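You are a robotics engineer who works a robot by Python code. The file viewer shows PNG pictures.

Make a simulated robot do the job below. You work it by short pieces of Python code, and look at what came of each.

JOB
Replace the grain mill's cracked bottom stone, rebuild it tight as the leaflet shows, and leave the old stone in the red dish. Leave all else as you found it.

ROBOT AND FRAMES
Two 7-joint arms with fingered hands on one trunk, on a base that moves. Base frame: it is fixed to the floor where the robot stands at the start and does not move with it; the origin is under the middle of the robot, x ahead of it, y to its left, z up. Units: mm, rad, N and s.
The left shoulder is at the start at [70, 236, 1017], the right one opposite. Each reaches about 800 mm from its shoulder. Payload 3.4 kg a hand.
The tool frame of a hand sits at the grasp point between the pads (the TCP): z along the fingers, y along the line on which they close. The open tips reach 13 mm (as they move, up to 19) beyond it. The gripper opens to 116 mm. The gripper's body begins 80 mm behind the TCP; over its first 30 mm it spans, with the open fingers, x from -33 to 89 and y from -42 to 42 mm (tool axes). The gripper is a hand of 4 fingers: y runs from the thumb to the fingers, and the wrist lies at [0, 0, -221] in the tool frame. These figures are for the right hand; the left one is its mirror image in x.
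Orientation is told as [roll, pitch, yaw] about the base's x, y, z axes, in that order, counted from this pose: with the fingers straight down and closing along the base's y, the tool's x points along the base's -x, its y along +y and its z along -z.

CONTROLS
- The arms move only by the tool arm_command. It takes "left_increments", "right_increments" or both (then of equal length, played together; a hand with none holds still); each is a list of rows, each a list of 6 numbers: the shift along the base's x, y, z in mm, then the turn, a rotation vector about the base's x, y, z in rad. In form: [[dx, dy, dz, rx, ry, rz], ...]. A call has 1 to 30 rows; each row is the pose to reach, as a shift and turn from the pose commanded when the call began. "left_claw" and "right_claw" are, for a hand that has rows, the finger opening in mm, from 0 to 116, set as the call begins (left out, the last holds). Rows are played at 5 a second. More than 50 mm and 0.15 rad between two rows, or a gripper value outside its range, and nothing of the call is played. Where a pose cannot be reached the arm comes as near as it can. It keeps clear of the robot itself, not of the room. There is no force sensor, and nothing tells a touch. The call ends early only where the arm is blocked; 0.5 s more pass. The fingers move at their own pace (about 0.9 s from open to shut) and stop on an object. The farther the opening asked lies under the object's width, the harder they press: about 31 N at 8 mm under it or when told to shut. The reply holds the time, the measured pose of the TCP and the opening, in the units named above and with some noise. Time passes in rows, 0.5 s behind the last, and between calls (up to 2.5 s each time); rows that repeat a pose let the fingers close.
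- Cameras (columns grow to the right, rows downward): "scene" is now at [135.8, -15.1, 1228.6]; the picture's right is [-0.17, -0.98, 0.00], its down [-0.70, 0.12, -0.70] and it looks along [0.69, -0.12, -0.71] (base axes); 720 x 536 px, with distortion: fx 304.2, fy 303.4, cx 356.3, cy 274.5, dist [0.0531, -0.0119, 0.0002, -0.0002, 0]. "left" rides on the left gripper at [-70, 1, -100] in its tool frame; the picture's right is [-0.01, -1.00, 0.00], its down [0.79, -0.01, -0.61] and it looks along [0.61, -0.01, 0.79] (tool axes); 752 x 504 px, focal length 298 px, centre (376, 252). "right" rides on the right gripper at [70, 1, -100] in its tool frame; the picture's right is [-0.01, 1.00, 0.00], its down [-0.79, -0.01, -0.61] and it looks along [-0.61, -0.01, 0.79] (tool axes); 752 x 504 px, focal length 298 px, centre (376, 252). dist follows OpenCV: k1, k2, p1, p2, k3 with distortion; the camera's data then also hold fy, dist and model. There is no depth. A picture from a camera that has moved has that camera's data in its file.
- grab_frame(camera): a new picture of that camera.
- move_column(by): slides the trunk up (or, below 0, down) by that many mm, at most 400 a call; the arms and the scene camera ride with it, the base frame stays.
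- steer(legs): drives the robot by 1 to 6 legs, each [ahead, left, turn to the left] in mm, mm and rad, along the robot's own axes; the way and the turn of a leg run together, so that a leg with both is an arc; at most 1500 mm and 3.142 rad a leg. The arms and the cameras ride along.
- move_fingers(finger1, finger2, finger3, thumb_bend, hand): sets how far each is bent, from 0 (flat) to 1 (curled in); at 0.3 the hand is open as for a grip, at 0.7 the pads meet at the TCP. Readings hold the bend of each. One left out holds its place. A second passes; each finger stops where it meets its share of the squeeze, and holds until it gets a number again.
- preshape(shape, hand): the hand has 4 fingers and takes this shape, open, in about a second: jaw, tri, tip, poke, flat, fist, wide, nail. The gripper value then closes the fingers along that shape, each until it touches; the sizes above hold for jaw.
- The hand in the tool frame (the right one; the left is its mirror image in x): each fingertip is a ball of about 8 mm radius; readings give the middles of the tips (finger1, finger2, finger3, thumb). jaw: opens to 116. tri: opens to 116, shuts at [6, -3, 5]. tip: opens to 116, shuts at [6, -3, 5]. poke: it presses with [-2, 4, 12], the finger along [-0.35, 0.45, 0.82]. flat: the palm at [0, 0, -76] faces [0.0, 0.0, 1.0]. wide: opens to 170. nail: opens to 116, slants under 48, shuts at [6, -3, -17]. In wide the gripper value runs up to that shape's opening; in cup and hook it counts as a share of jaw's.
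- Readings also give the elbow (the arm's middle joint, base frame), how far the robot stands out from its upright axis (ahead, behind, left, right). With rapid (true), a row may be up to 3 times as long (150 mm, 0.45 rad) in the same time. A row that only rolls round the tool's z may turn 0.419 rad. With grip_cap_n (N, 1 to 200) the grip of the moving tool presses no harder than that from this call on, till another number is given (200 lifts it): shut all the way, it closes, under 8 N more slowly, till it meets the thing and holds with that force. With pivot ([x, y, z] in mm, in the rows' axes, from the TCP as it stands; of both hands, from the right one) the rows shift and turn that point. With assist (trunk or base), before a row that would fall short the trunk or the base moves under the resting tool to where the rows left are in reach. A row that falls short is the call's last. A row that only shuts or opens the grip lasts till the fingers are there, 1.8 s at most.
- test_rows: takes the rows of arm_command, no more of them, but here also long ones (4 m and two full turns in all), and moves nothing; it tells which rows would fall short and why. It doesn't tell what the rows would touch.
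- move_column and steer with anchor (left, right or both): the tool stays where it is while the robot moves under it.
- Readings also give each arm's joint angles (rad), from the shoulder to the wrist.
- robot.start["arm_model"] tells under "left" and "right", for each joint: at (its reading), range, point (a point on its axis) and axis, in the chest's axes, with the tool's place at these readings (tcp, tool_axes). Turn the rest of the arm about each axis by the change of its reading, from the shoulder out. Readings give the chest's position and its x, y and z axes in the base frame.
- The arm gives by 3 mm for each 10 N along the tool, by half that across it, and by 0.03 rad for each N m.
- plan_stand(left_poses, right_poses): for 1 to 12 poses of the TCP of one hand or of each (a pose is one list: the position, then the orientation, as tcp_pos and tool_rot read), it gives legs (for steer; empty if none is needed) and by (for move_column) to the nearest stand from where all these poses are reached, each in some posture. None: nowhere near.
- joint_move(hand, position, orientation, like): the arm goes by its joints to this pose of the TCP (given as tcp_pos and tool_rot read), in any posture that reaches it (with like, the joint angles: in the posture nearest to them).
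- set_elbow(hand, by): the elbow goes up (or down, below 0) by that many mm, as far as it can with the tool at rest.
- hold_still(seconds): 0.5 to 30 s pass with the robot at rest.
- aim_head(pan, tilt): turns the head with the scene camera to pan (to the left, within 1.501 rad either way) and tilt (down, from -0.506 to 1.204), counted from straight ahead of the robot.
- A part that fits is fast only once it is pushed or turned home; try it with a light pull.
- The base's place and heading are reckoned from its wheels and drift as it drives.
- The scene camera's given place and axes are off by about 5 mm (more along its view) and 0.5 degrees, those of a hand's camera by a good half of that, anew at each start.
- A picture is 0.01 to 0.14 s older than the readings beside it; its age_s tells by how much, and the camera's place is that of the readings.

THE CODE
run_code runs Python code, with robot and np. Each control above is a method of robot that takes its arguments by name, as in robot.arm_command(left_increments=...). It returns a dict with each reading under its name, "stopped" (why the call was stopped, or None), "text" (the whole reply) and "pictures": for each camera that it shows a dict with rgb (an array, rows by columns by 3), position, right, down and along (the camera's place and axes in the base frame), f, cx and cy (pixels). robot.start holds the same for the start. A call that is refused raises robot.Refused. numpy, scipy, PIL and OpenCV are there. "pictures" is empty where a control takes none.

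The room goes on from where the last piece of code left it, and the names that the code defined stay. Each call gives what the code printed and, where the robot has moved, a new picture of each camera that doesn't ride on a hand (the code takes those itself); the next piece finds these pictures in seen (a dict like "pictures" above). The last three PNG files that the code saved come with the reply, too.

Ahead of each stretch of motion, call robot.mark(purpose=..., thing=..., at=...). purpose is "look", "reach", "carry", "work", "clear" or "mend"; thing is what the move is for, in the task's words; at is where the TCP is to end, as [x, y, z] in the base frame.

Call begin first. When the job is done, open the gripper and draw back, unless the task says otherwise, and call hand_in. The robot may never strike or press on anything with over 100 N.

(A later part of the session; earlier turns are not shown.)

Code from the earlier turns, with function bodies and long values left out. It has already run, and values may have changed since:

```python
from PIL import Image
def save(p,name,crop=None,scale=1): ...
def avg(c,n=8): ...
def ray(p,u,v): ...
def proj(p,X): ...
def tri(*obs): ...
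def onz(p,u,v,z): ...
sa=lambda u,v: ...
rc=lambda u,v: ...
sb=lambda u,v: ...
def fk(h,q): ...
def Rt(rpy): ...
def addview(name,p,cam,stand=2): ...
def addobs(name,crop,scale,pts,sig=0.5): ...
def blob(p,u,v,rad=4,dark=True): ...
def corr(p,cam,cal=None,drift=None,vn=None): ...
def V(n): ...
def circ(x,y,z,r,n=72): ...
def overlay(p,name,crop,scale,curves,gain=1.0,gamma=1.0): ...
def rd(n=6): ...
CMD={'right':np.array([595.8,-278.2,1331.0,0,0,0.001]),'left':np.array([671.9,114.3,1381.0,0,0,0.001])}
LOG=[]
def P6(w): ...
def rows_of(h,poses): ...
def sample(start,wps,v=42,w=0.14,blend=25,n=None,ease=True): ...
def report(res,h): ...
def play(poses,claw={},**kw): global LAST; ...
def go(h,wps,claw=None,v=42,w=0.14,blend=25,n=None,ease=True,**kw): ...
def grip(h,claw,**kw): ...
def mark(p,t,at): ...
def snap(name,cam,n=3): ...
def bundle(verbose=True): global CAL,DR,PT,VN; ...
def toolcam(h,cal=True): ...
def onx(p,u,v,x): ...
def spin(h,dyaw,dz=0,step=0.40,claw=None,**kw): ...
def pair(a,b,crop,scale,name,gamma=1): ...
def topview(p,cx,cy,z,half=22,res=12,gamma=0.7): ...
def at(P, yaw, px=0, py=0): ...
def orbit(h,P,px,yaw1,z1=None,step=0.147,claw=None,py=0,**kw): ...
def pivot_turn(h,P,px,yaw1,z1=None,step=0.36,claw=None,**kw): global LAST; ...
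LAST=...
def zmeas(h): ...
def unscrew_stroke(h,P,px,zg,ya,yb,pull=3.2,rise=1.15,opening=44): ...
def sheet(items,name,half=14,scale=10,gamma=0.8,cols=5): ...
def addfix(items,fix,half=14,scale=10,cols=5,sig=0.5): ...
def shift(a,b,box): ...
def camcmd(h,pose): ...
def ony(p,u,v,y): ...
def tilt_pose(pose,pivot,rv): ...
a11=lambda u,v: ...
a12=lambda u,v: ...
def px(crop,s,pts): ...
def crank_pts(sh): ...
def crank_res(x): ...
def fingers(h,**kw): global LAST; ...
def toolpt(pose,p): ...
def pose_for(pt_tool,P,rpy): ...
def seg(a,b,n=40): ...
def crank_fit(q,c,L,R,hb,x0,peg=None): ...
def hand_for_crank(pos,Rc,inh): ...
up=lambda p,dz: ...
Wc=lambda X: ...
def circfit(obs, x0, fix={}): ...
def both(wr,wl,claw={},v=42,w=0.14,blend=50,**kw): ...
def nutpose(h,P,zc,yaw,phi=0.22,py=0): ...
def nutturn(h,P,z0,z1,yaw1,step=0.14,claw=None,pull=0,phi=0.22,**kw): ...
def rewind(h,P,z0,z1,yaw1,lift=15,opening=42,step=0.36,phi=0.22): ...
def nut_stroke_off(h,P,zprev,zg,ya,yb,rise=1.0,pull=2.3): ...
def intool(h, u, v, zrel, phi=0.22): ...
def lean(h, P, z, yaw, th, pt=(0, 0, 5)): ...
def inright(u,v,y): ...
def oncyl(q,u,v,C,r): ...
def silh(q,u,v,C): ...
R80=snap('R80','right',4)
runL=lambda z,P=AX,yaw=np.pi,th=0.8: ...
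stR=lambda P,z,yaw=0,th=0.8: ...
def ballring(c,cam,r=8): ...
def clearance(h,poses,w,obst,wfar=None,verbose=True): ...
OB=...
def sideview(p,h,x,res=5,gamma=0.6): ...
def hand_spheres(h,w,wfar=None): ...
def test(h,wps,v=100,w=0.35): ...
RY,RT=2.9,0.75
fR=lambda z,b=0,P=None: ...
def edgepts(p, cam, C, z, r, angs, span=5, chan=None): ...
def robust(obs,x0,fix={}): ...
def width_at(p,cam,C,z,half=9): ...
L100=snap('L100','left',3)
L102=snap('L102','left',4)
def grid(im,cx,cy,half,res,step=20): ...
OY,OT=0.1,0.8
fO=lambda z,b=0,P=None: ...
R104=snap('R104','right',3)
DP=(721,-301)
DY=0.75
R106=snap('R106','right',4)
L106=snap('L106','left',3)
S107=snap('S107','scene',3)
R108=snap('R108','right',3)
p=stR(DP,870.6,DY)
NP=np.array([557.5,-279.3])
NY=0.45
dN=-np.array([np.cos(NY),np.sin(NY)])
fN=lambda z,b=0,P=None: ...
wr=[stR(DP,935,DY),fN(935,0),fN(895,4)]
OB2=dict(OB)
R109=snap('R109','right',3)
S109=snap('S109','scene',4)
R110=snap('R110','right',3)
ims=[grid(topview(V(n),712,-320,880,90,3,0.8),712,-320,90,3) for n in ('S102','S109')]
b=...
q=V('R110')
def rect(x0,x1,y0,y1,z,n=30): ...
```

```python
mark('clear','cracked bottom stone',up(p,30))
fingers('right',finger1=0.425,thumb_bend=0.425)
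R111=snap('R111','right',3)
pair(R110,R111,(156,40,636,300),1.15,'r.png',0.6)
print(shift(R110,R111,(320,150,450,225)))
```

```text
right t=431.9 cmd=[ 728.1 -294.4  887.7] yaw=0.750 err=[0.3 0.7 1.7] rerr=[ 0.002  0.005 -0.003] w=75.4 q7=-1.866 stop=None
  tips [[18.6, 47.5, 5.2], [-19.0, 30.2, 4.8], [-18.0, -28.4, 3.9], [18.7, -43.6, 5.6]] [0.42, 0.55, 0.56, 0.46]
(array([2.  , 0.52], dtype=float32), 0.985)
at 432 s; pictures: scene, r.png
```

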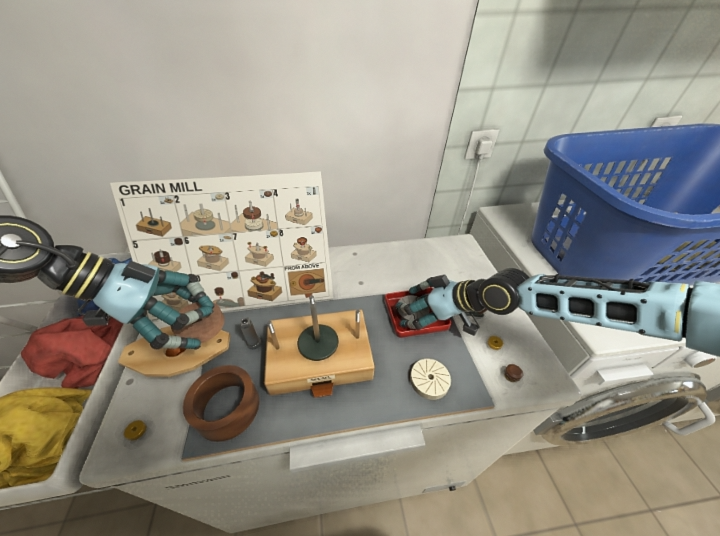

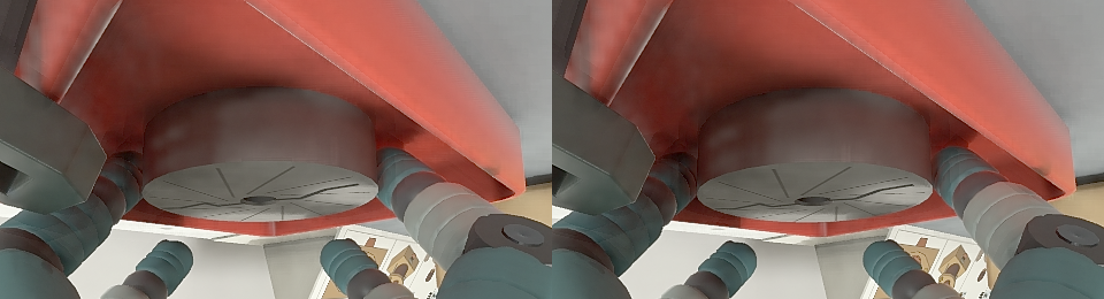

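```python
for NY in (0.75,0.95,1.15):
    dN=-np.array([np.cos(NY),np.sin(NY)])
    fN=lambda z,b=0,P=None: stR((NP if P is None else np.array(P))+dN*b,z,NY,OT)
    wr=[stR(DP,925,DY),fN(915,0),fN(890,3)]
    wc=[fN(900),stR((625,-240),1040,0.55),stR((640,-150),1075,0.3),fO(1075)]
    b=clearance('right',sample(up(p,25),wr+[fN(868)]+wc,v=8,w=0.04,blend=40),94,dict(OB,oldindish=(725,-298,37,881)),verbose=False); print(NY,{k:v for k,v in b.items() if v[0]<20})
    test('right',wr+[fN(868)]+wc,v=30,w=0.1)
```

```text
0.75 {'spindle': (17.7, 67, [19.0, 55.0, 5.0]), 'mat': (10.7, 28, [19.0, 55.0, 5.0]), 'dF': (17.2, 0, [19.0, 55.0, 5.0]), 'dB': (15.2, 0, [19.0, -55.0, 5.0]), 'dL': (16.0, 0, [19.0, 55.0, 5.0]), 'dR': (19.6, 0, [19.0, -55.0, 5.0]), 'newst': (8.7, 28, [19.0, -55.0, 5.0]), 'oldindish': (17.3, 0, [19.0, -55.0, 5.0])}
21 every row is in reach
0.95 {'spindle': (17.7, 67, [19.0, 55.0, 5.0]), 'mat': (10.6, 29, [19.0, 55.0, 5.0]), 'dF': (17.2, 0, [19.0, 55.0, 5.0]), 'dB': (15.2, 0, [19.0, -55.0, 5.0]), 'dL': (16.0, 0, [19.0, 55.0, 5.0]), 'dR': (19.6, 0, [19.0, -55.0, 5.0]), 'newst': (9.0, 29, [19.0, -55.0, 1.0]), 'oldindish': (17.4, 0, [19.0, -55.0, 5.0])}
21 every row is in reach
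1.15 {'spindle': (17.7, 67, [19.0, 55.0, 5.0]), 'mat': (9.8, 29, [19.0, 55.0, 5.0]), 'dF': (17.2, 0, [19.0, 55.0, 5.0]), 'dB': (15.2, 0, [19.0, -55.0, 5.0]), 'dL': (16.0, 0, [19.0, 55.0, 5.0]), 'dR': (19.6, 0, [19.0, -55.0, 5.0]), 'newst': (8.6, 29, [19.0, 55.0, 1.0]), 'oldindish': (17.4, 0, [19.0, -55.0, 5.0])}
21 every row is in reach
at 432 s; pictures: scene
```

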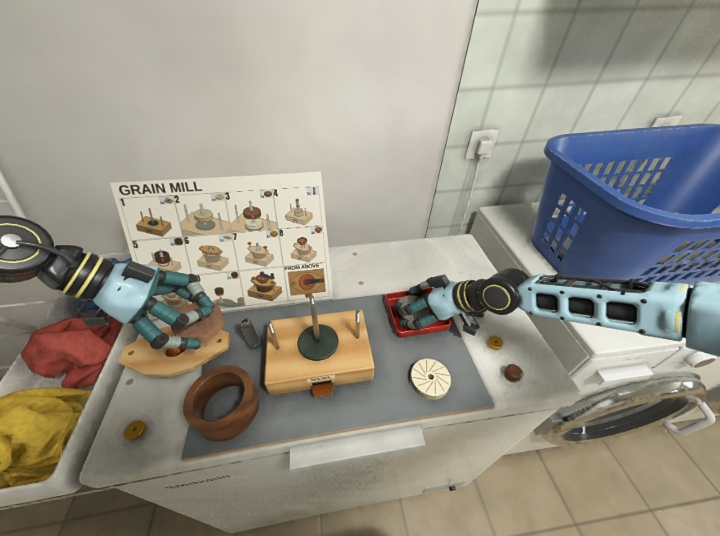

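```python
NY=0.95; dN=-np.array([np.cos(NY),np.sin(NY)])
fN=lambda z,b=0,P=None: stR((NP if P is None else np.array(P))+dN*b,z,NY,OT)
go('right',[up(p,36)],v=12,ease=False)
R112=snap('R112','right',2)
held=shift(R111,R112,(320,150,450,225)); print(held,LAST['right_fingertips'])
if held is None or held[1]<0.9 or abs(held[0][1])>5:
    mark('reach','new stone',fN(868))
    go('right',[stR((700,-298),925,DY),fN(918,0),fN(892,3)],claw=94,blend=40)
    R113=snap('R113','right',4); S113=snap('S113','scene',4)
    overlay(V('R113'),'r.png',(226,40,526,340),3,[circ(*NP,876.3,37),circ(*NP,858.3,37),circ(*NP,876.3,6)],gamma=1)
    save(S113,'s.png',(350,250,520,420),5)
    print(LAST['right_fingertips'])
else: save(R112,'r.png')
```

```text
right t=433.4 cmd=[ 728.1 -294.4  923.7] yaw=0.750 err=[ 0.   0.4 -0.7] rerr=[-0.002  0.003 -0.004] w=68.5 q7=-1.792 stop=None
(array([-62.18,  10.9 ], dtype=float32), 0.578) [[18.0, 43.1, 6.2], [-19.0, 30.2, 4.8], [-18.0, -28.4, 3.9], [18.8, -39.8, 4.6]]
right t=435.4 cmd=[ 561.4 -273.9  909.1] yaw=0.950 err=[-2.1  0.8  1.2] rerr=[ 0.005 -0.003 -0.001] w=94.4 q7=-1.873 stop=None
[[19.1, 54.7, 4.8], [-18.9, 55.6, 5.3], [-18.9, -55.2, 5.3], [19.2, -55.1, 5.4]]
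at 435 s; pictures: scene, r.png, s.png
```

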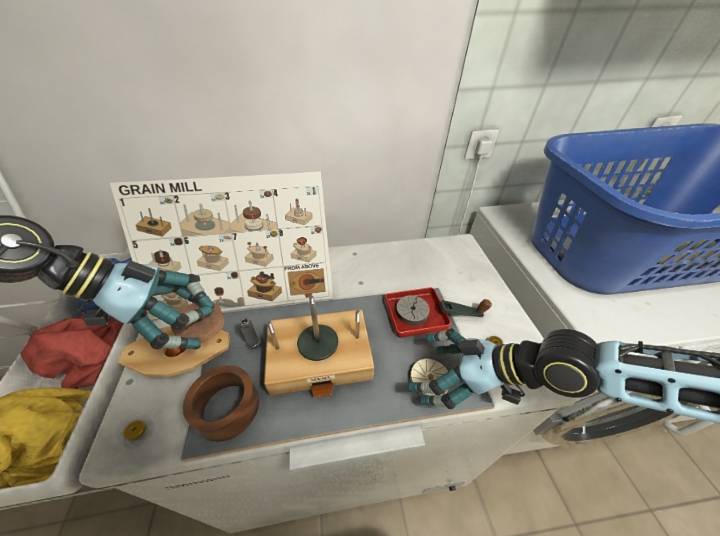

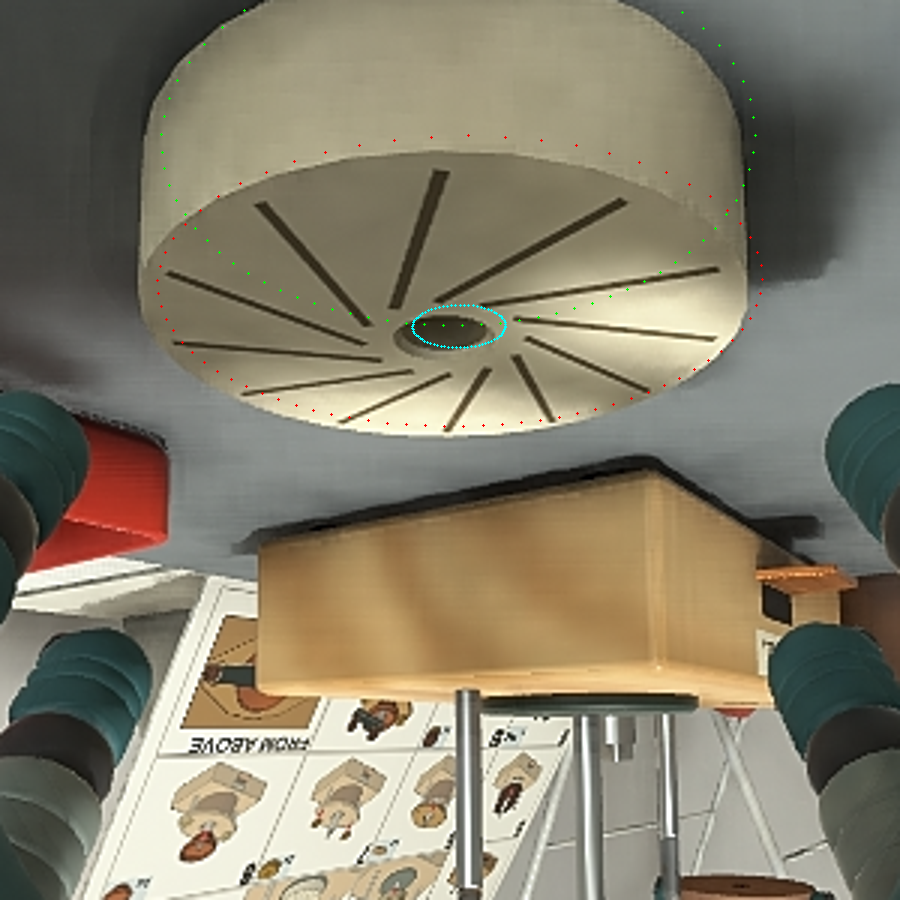

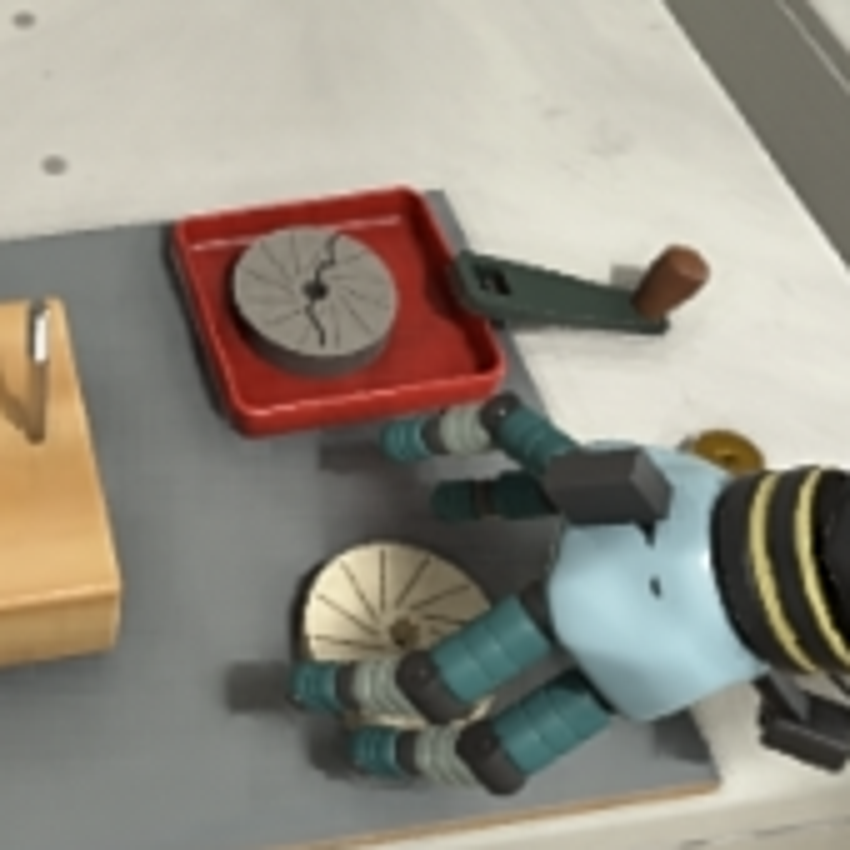

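```python
qc_=camcmd('right',CMD['right'])
c=(226,40,526,340)
pts=px(c,3,[(448,152),(139,294),(747,294),(445,436),(250,185),(650,187),(230,396),(660,396)])
f0=circfit([(qc_,pts)],[557,-280,876,37],{'r':37})[0]; print(f0)
e=edgepts(R113,qc_,f0[:2],f0[2],37,np.linspace(0,2*np.pi,72,endpoint=False),2.5)
for r in (36.8,37,37.5): print(r,robust([(qc_,e)],f0,{'r':r}),robust([(V('R113'),e)],f0,{'r':r}))
e2=edgepts(R80,V('R80'),NP,876.3,37.5,np.linspace(0,2*np.pi,40,endpoint=False),3)
print('with R80',robust([(V('R113'),e),(V('R80'),e2)],f0))
```

```text
[ 557.22 -281.12  876.51   37.  ]
36.8 (array([ 556.98, -281.61,  876.72,   36.8 ]), np.float64(0.89), [52]) (array([ 558.26, -281.4 ,  878.45,   36.8 ]), np.float64(0.75), [58])
37 (array([ 557.31, -281.14,  876.45,   37.  ]), np.float64(0.8), [51]) (array([ 558.62, -280.91,  878.17,   37.  ]), np.float64(0.74), [57])
37.5 (array([ 558.17, -279.93,  875.75,   37.5 ]), np.float64(0.79), [51]) (array([ 559.48, -279.72,  877.49,   37.5 ]), np.float64(0.75), [58])
with R80 (array([ 558.63, -280.8 ,  878.14,   37.04]), np.float64(0.89), [60, 16])
at 435 s; pictures: none, as the robot has not moved
```

```python
NP=np.array([557.4,-281.0]); g=fN(868)
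mark('reach','new stone',g)
go('right',[fN(877,0.5),g],v=12,blend=8)
R114=snap('R114','right',3)
qg=camcmd('right',g)
f=robust([(qg,edgepts(R114,qg,NP,876.5,37,np.linspace(0,2*np.pi,60,endpoint=False),3))],[557,-281,876,37],{'r':37}); print(f)
play({'right':[g]*14},{'right':0})
print(LAST['right_fingertips'],LAST['right_bend'])
R115=snap('R115','right',3)
pair(R114,R115,(216,80,536,380),1.7,'r.png',0.9)
print(robust([(qg,edgepts(R115,qg,NP,876.5,37,np.linspace(0,2*np.pi,60,endpoint=False),3))],[557,-281,876,37],{'r':37}))
```

```text
right t=436.8 cmd=[ 563.  -273.2  885.1] yaw=0.950 err=[-0.  -1.1  1.1] rerr=[ 0.006 -0.002 -0.002] w=94.4 q7=-1.84 stop=None
(array([ 556.46, -280.97,  876.82,   37.  ]), np.float64(0.93), [31])
right t=440.8 cmd=[ 563.  -273.2  885.1] yaw=0.950 err=[ 0.2 -1.2  1.3] rerr=[ 0.006 -0.002 -0.002] w=43.0 q7=-1.838 stop=None
[[18.8, 42.2, 5.0], [-19.2, 3.2, 4.0], [-18.8, -5.6, 3.9], [19.3, -41.0, 4.7]] [0.46, 0.72, 0.71, 0.48]
(array([ 556.04, -281.11,  876.64,   37.  ]), np.float64(0.87), [30])
at 441 s; pictures: scene, r.png
```

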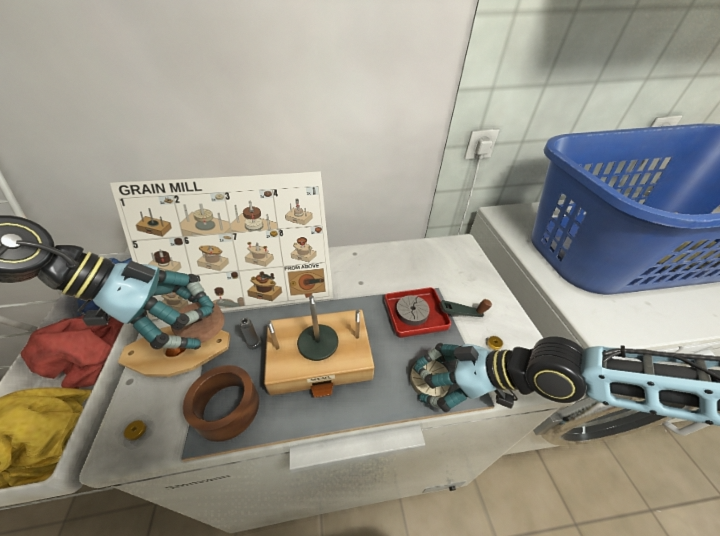

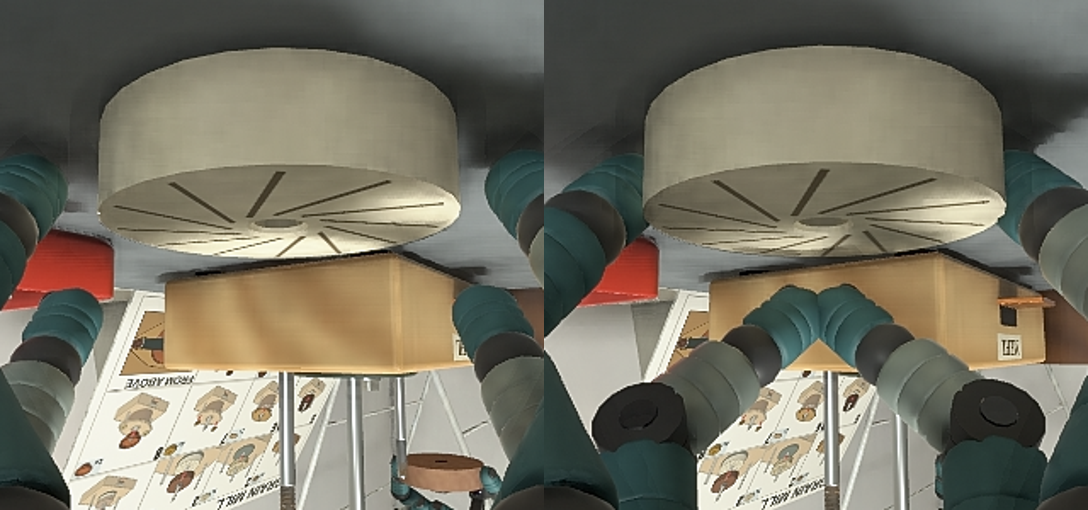

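```python
OA=np.array([645.9,-73.2])
mark('carry','new stone',fO(928))
wc=[fN(915),stR((625,-240),1040,0.55),stR((640,-150),1078,0.25),fO(1078),fO(1070)]
go('right',wc,blend=40,v=36,w=0.1)
R116=snap('R116','right',4); L116=snap('L116','left',4)
pair(R106,R116,(216,40,536,340),1.7,'r.png',0.85)
pair(L106,L116,(326,220,436,350),5,'l.png',0.8)
qg=camcmd('right',CMD['right'])
print(robust([(qg,edgepts(R116,qg,OA,1078.6,37,np.linspace(0,2*np.pi,60,endpoint=False),3))],[645,-72,1079,37],{'r':37}),width_at(R116,qg,OA,1020))
print(LAST['right_fingertips'],shift(R115,R116,(320,150,450,225)))
```

```text
right t=444.7 cmd=[ 655.5  -72.2 1087.1] yaw=0.100 err=[-0.2 -0.2  1.1] rerr=[ 0.002  0.004 -0.001] w=41.1 q7=0.07 stop=None
(array([ 645.43,  -72.06, 1078.36,   37.  ]), np.float64(1.67), [22]) [-6.9  -6.45 -5.95 -5.5   0.75  2.75  3.85  4.3   4.7   5.25]
[[18.8, 42.2, 5.0], [-19.2, 3.2, 4.0], [-19.8, -4.5, 4.5], [19.1, -40.4, 4.0]] (array([0.92, 0.19], dtype=float32), 0.558)
at 445 s; pictures: scene, r.png, l.png
```

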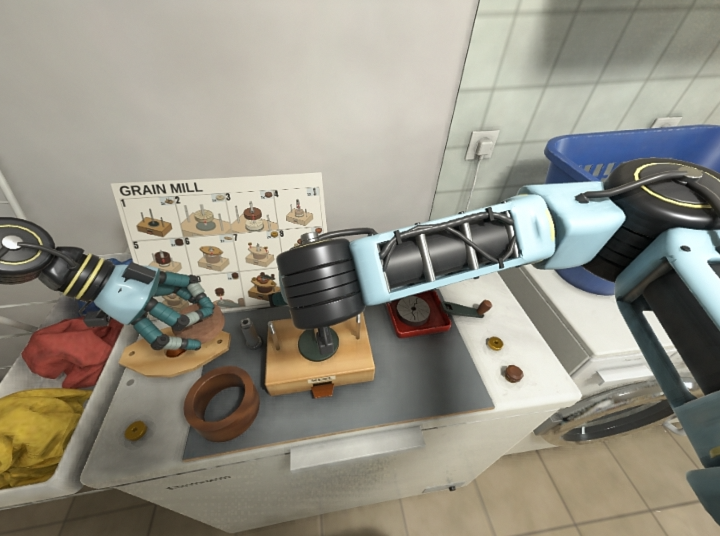

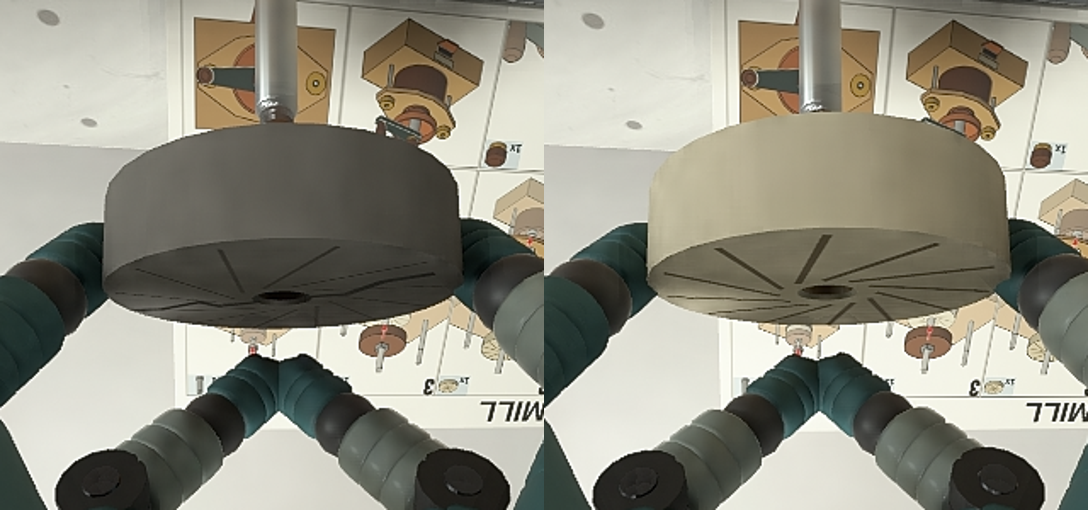

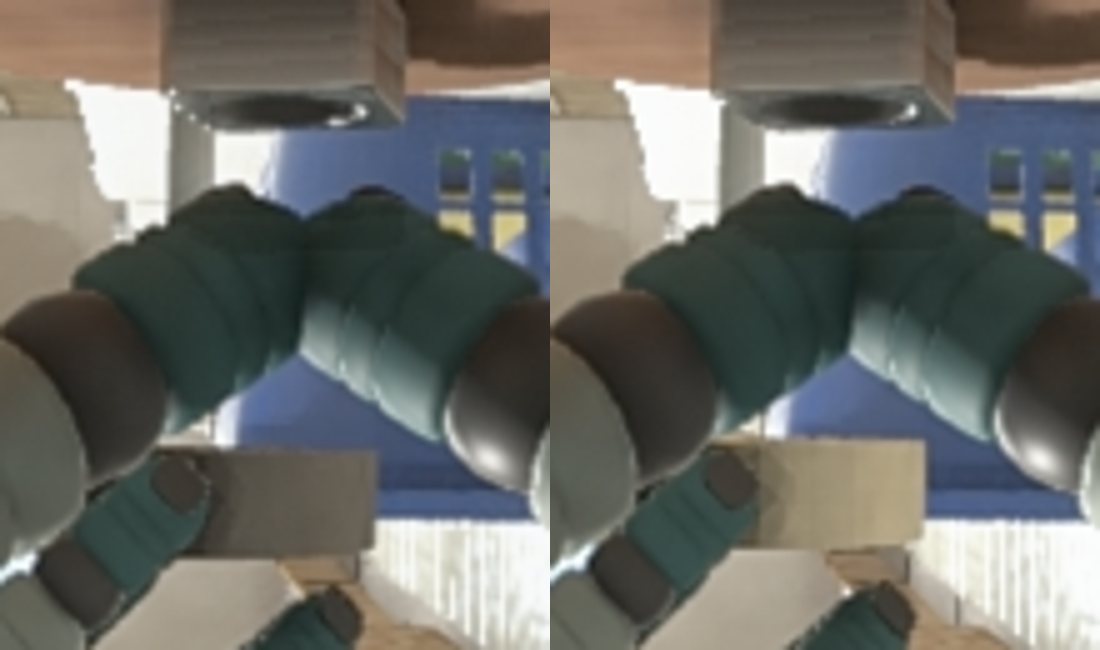

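```python
qL=V('L116')
def prof(p,v0,v1,u0,u1):
    a=p['rgb'][v0:v1,u0:u1].mean(0); g=np.linalg.norm(np.diff(a,axis=0),axis=1); return [(u0+i+0.5,round(x)) for i,x in enumerate(g)]
def subedge(p,v0,v1,u0,u1):
    a=p['rgb'][v0:v1,u0:u1].mean(0); g=np.linalg.norm(np.diff(a,axis=0),axis=1); j=g.argmax(); sl=slice(max(j-1,0),j+2); w=g[sl]
    return u0+0.5+(np.arange(len(g))[sl]*w).sum()/w.sum()
a=subedge(L116,247,254,356,364); b=subedge(L116,247,254,365,372); e=subedge(L116,311,320,396,406); e0=subedge(L106,313,322,396,406)
print(a,b,e,e0)
Xs=ony(qL,(a+b)/2,250,-72); o,dd=ray(qL,e,315); n=np.array([-dd[1],dd[0]])/np.hypot(*dd[:2])
cx=o[0]+(-37*np.sign(n[0])-(-72-o[1])*n[1])/n[0]
print('spindle',Xs,'width',ony(qL,b,250,-72)[0]-ony(qL,a,250,-72)[0],'stone cx',cx)
```

```text
359.4488924293589 368.3166987469079 400.5955673625474 401.2520594207022
spindle [ 644.7  -72.  1004.3] width 9.0 stone cx 644.534322296249
at 445 s; pictures: none, as the robot has not moved
```

```python
OA=np.array([646.1,-73.8])
go('right',[fO(1066),fO(1030)],v=7,blend=0,ease=False)
R117=snap('R117','right',2)
s=shift(R116,R117,(300,165,350,225)); print(s)
ez=zmeas('right')-CMD['right'][2]
if ez<2.6 and s is not None and abs(s[0][1])<2.5:
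    OA=np.array([645.9,-73.5])
    go('right',[fO(933)],v=15)
    R118=snap('R118','right',3)
    pair(R117,R118,(216,40,536,340),1.7,'r.png',0.85)
    print(shift(R116,R118,(300,165,350,225)))
else: pair(R116,R117,(216,40,536,340),1.7,'r.png',0.85)
```

```text
right t=446.3 cmd=[ 655.7  -72.8 1047.1] yaw=0.100 err=[-0.5 -0.7 -0.1] rerr=[ 0.     0.004 -0.002] w=41.4 q7=0.113 stop=None
(array([-0.14, -0.05], dtype=float32), 0.992)
right t=448.7 cmd=[655.5 -72.5 950.1] yaw=0.100 err=[ 0.8 -0.3  1.5] rerr=[ 0.     0.004 -0.002] w=41.4 q7=0.234 stop=None
(array([-0.39, -0.14], dtype=float32), 0.921)
at 449 s; pictures: scene, r.png
```

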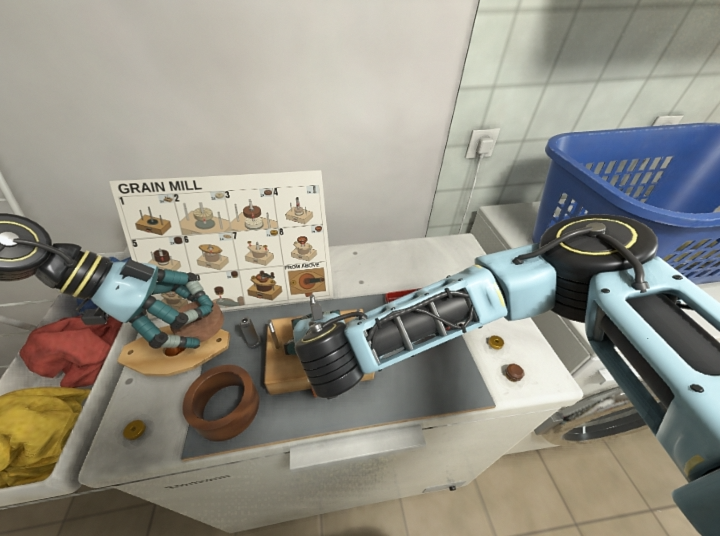

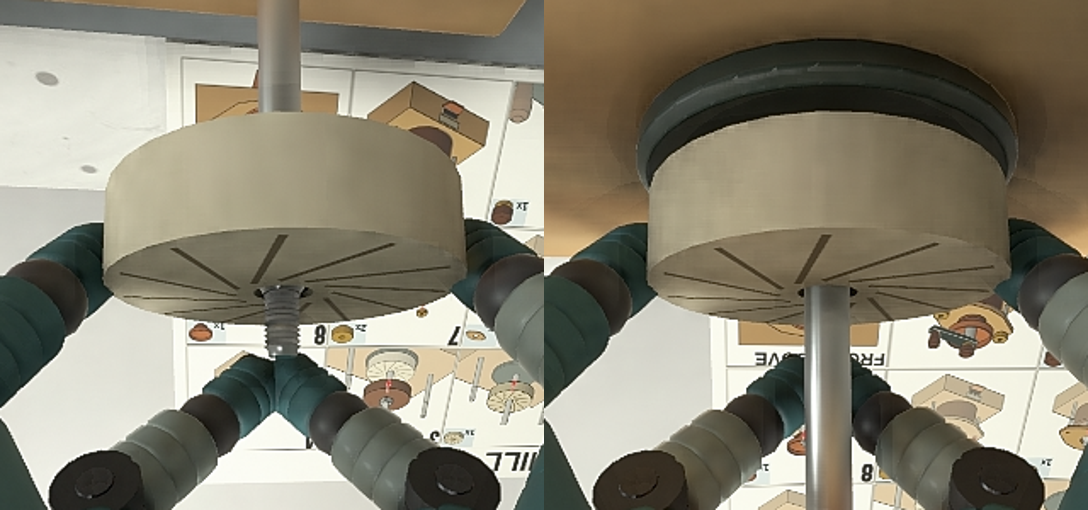

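```python
OA=np.array([645.6,-73.4])
go('right',[fO(928.4)],v=2.5,ease=False)
R119=snap('R119','right',3)
mark('clear','new stone',fO(1000,40))
play({'right':[CMD['right'].copy()]*3},{'right':94})
print(LAST['right_fingertips'],LAST['right_bend'])
R120=snap('R120','right',3)
pair(R104,R120,(216,40,536,340),1.7,'r.png',0.85)
qg=camcmd('right',CMD['right'])
print(robust([(qg,edgepts(R120,qg,OA,938.5,37,np.linspace(0,2*np.pi,60,endpoint=False),3))],[645,-72,938,37],{'r':37}),shift(R119,R120,(300,165,350,225)))
```

```text
right t=449.3 cmd=[655.2 -72.4 945.5] yaw=0.100 err=[ 0.3 -1.2  1.6] rerr=[ 0.     0.004 -0.002] w=41.4 q7=0.241 stop=None
right t=451.3 cmd=[655.2 -72.4 945.5] yaw=0.100 err=[ 0.8 -0.3  0.1] rerr=[0.002 0.007 0.001] w=93.9 q7=0.239 stop=None
[[19.1, 55.1, 4.8], [-19.2, 54.9, 4.2], [-19.0, -53.4, 5.2], [18.9, -54.4, 5.4]] [0.37, 0.38, 0.38, 0.38]
(array([649.28, -72.65, 937.02,  37.  ]), np.float64(2.8), [14]) (array([-1.13,  1.58], dtype=float32), 0.925)
at 451 s; pictures: scene, r.png
```

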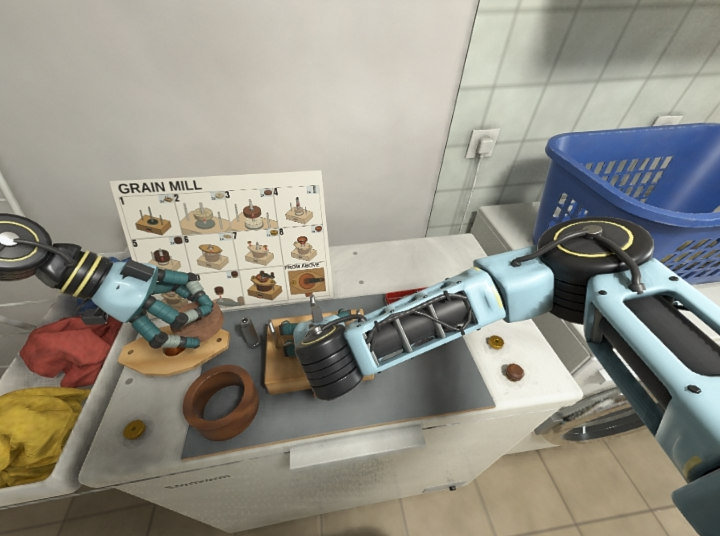

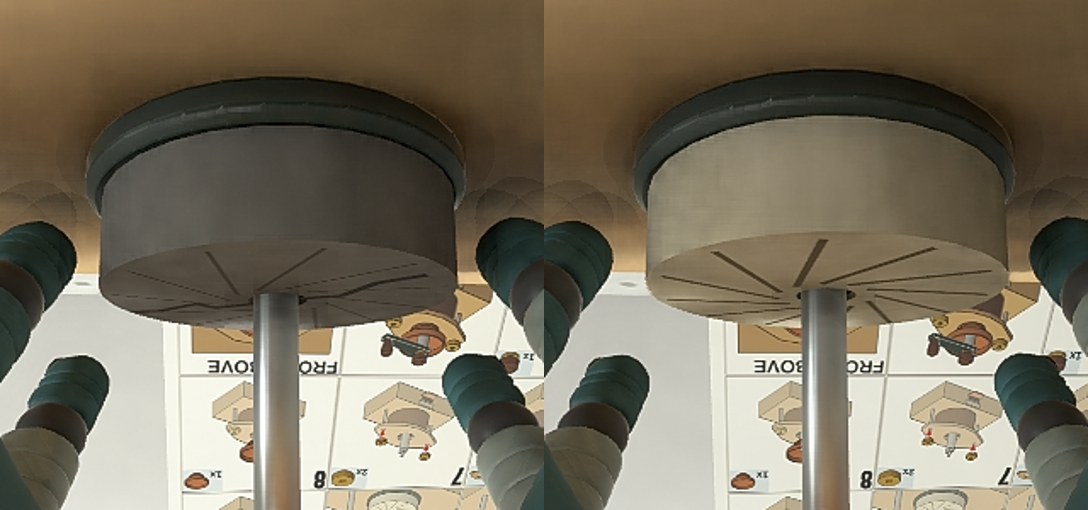

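```python
OBS=stR((640,-215),1025,1.5)
wr=[fO(975,12),fO(1015,45),stR((605,-160),1025,0.7),OBS]
RA=np.array([643.4,-72.2])
wl=[runL(1078,(652,70),1.9,RT),fR(1078),fR(1072)]
b=clearance('right',sample(CMD['right'],wr,v=8,w=0.04,blend=40),94,OB,verbose=False); print({k:v for k,v in b.items() if v[0]<25})
a_=sample(CMD['right'],wr,40,0.11,40); n=len(a_)
b_=sample(CMD['left'],wl,40,0.11,40); b_=[CMD['left'].copy()]*5+b_
n=max(len(a_),len(b_)); a_=a_+[a_[-1]]*(n-len(a_)); b_=b_+[b_[-1]]*(n-len(b_))
r=robot.test_rows(right_increments=rows_of('right',a_),left_increments=rows_of('left',b_)); print(n,r['text'][:400])
```

```text
{'spindle': (16.3, 0, [-49.0, 0.0, -96.0]), 'studL': (11.2, 0, [-19.0, 54.0, -16.0]), 'studR': (9.4, 0, [19.0, -55.0, -8.0]), 'base': (9.8, 0, [19.0, 55.0, 5.0])}
19 every row is in reach
left fingertips at the last pose, as now bent (base frame): [[633.0, -114.0, 1072.0], [664.0, -83.0, 1104.0], [667.0, -73.0, 1104.0], [653.0, -36.0, 1074.0]]
right fingertips at the last pose, as now bent (base frame): [[585.0, -211.0, 1025.0], [587.0, -185.0, 1052.0], [696.0, -193.0, 1052.0], [695.0, -219.0, 1025.0]]
at 451 s; pictures: scene
```

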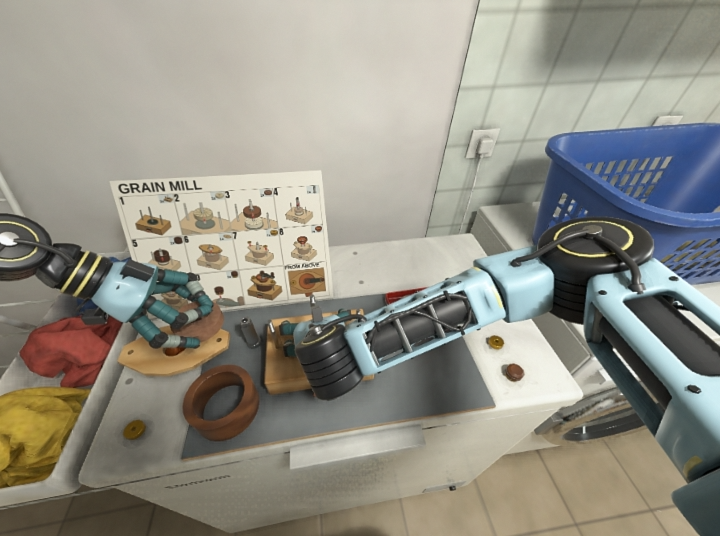

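```python
mark('carry','runner stone',fR(946))
play({'right':a_,'left':b_})
L121=snap('L121','left',4); R121=snap('R121','right',4)
pair(L102,L121,(226,20,546,340),1.7,'l.png',0.75)
save(R121,'r.png',(286,170,486,350),5)
print(LAST['left_fingertips'],LAST['left_joint angles'])
for P,pose,z in ((L102,fR(1074,0,(643.4,-72.7)),1084.5),(L121,CMD['left'],1082.5)):
    qg=camcmd('left',pose)
    print(robust([(qg,edgepts(P,qg,RA,z,37,np.linspace(0,2*np.pi,60,endpoint=False),4))],[643,-72,z,37],{'r':37}),width_at(P,qg,RA,1015))
```

```text
right t=456.4 cmd=[ 640.7 -205.4 1042.1] yaw=1.500 err=[-0.7 -0.3  0.1] rerr=[ 0.003  0.005 -0.002] w=93.9 q7=-2.632 stop=None
left t=456.4 cmd=[ 653.6  -74.7 1088.6] yaw=2.900 err=[ 0.6 -0.5  1.2] rerr=[ 0.004  0.004 -0.002] w=48.9 q7=2.937 stop=None
[[-19.4, 41.5, 4.4], [18.4, 5.3, -3.3], [18.1, -4.6, -3.1], [-17.9, -38.6, 4.8]] [1.503, 0.487, -1.461, 2.122, -2.316, 1.522, 2.937]
(array([ 642.19,  -73.76, 1085.51,   37.  ]), np.float64(0.88), [24]) [-3.9   5.85]
(array([ 644.01,  -74.03, 1082.33,   37.  ]), np.float64(1.12), [29]) [-4.7  4.9  6.1]
at 456 s; pictures: scene, l.png, r.png
```

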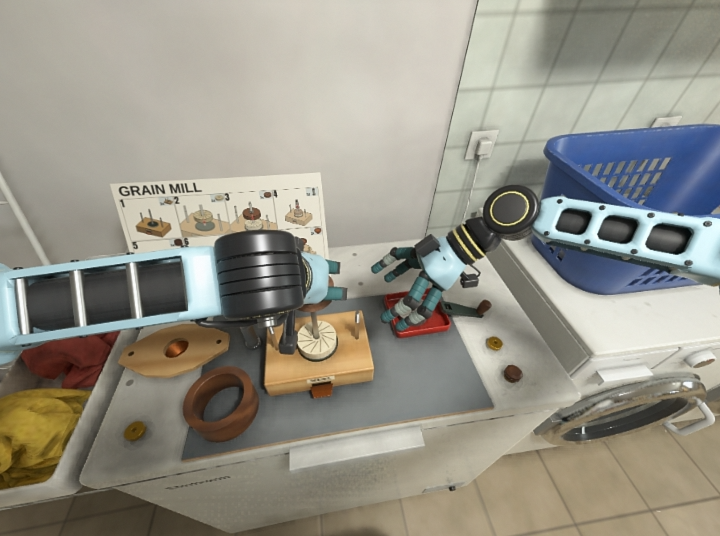

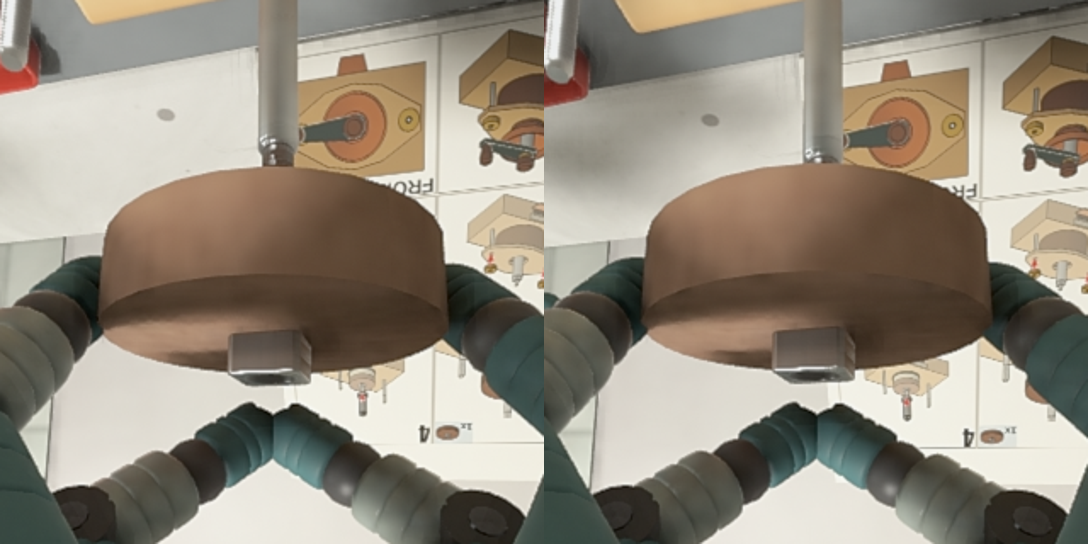

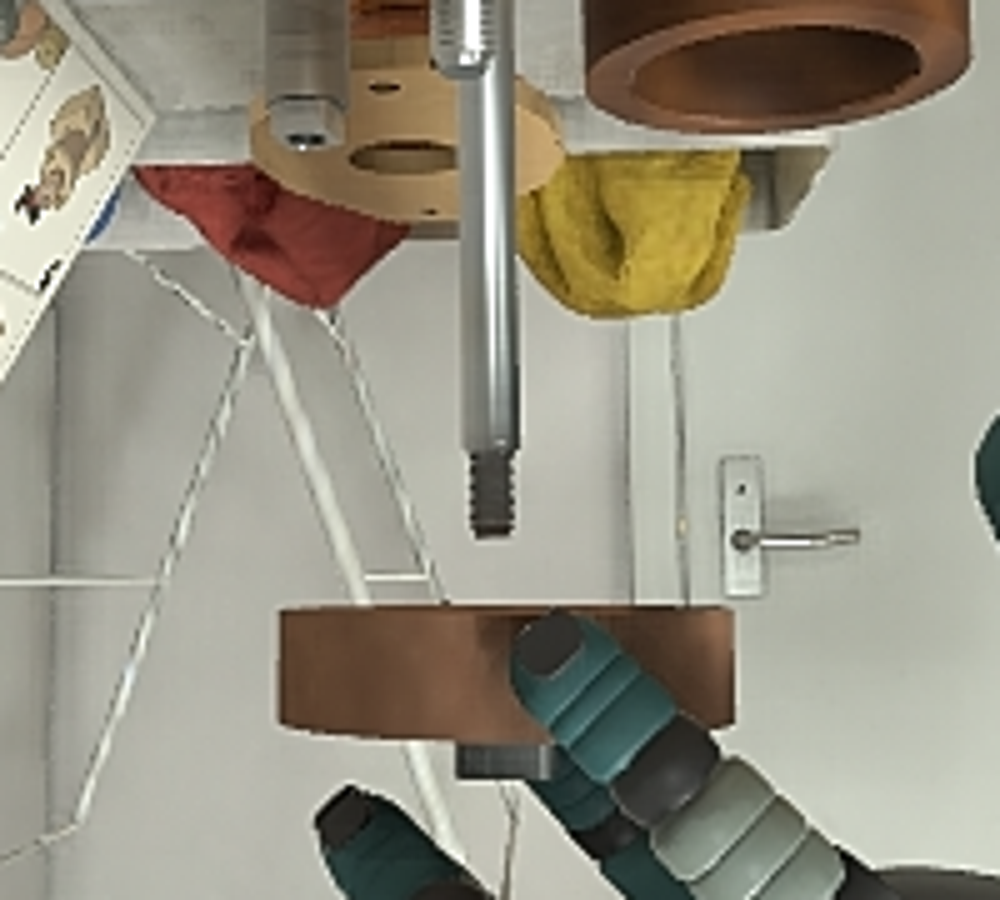

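```python
RA=np.array([645.4,-71.3])
go('left',[fR(1067),fR(1052)],v=6,blend=0,ease=False)
L122=snap('L122','left',3); R122=snap('R122','right',3)
qg=camcmd('left',CMD['left'])
print(robust([(qg,edgepts(L122,qg,RA,1062.5,37,np.linspace(0,2*np.pi,60,endpoint=False),4))],[643,-72,1062,37],{'r':37}),width_at(L122,qg,RA,1005))
save(R122,'r.png',(326,220,446,320),8)
pair(L121,L122,(226,20,546,340),1.7,'l.png',0.75)
```

```text
left t=457.6 cmd=[ 655.6  -73.8 1068.6] yaw=2.900 err=[0.7 0.1 0.3] rerr=[ 0.005  0.004 -0.002] w=48.9 q7=2.946 stop=None
(array([ 645.96,  -73.17, 1062.35,   37.  ]), np.float64(1.01), [29]) [-2.65  7.25]
at 458 s; pictures: scene, r.png, l.png
```

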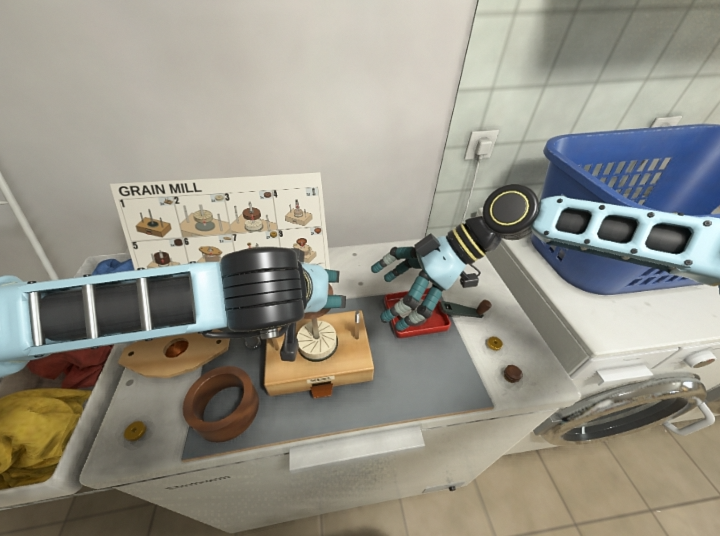

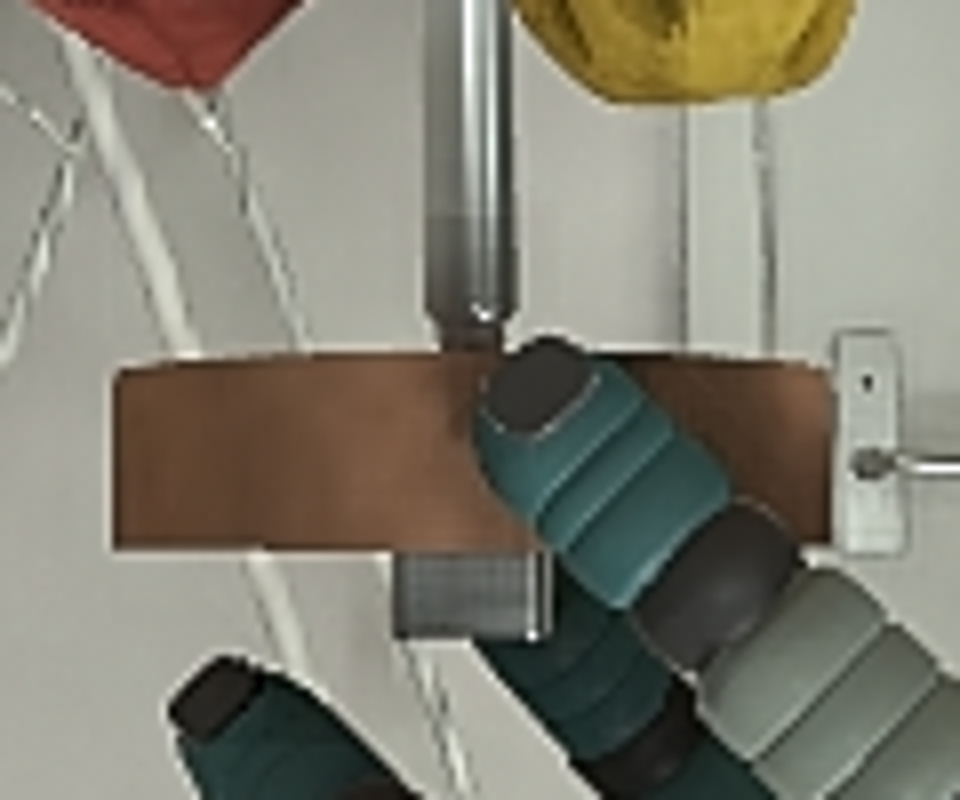

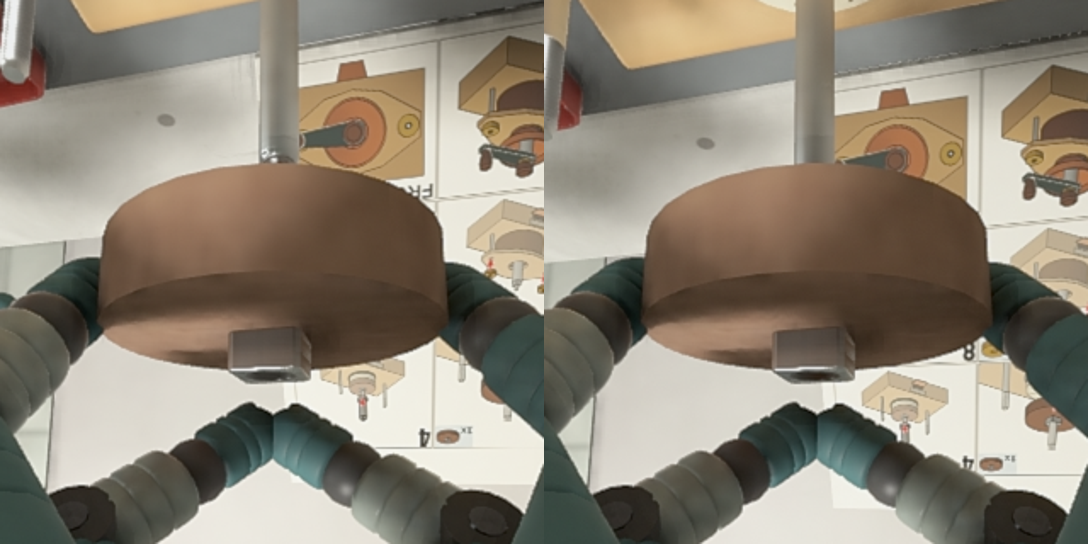

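```python
RA=np.array([645.3,-71.8])
go('left',[fR(1030)],v=7,ease=False)
L123=snap('L123','left',2)
s=shift(L122,L123,(340,190,440,245)); print(s)
if zmeas('left')-CMD['left'][2]<2.6 and s is not None and abs(s[0][1])<2.5:
    RA=np.array([644.8,-71.8])
    go('left',[fR(950)],v=15)
    go('left',[fR(944.8)],v=2.6,ease=False)
L124=snap('L124','left',3); R124=snap('R124','right',3)
pair(L100,L124,(226,60,546,360),1.7,'l.png',0.75)
save(R124,'r.png',(306,80,466,200),6)
```

```text
left t=458.8 cmd=[ 655.5  -74.3 1046.6] yaw=2.900 err=[0.2 0.3 1. ] rerr=[ 0.005  0.004 -0.002] w=48.9 q7=2.964 stop=None
(array([ 0.27, -0.14], dtype=float32), 0.967)
left t=460.7 cmd=[655.  -74.3 966.6] yaw=2.900 err=[ 0.3  0.8 -0.8] rerr=[ 0.006  0.003 -0.   ] w=48.9 q7=3.016 stop=None
left t=461.5 cmd=[655.  -74.3 961.4] yaw=2.900 err=[ 0.1 -0.4  1.4] rerr=[ 0.004  0.002 -0.004] w=48.9 q7=3.016 stop=None
at 461 s; pictures: scene, l.png, r.png
```

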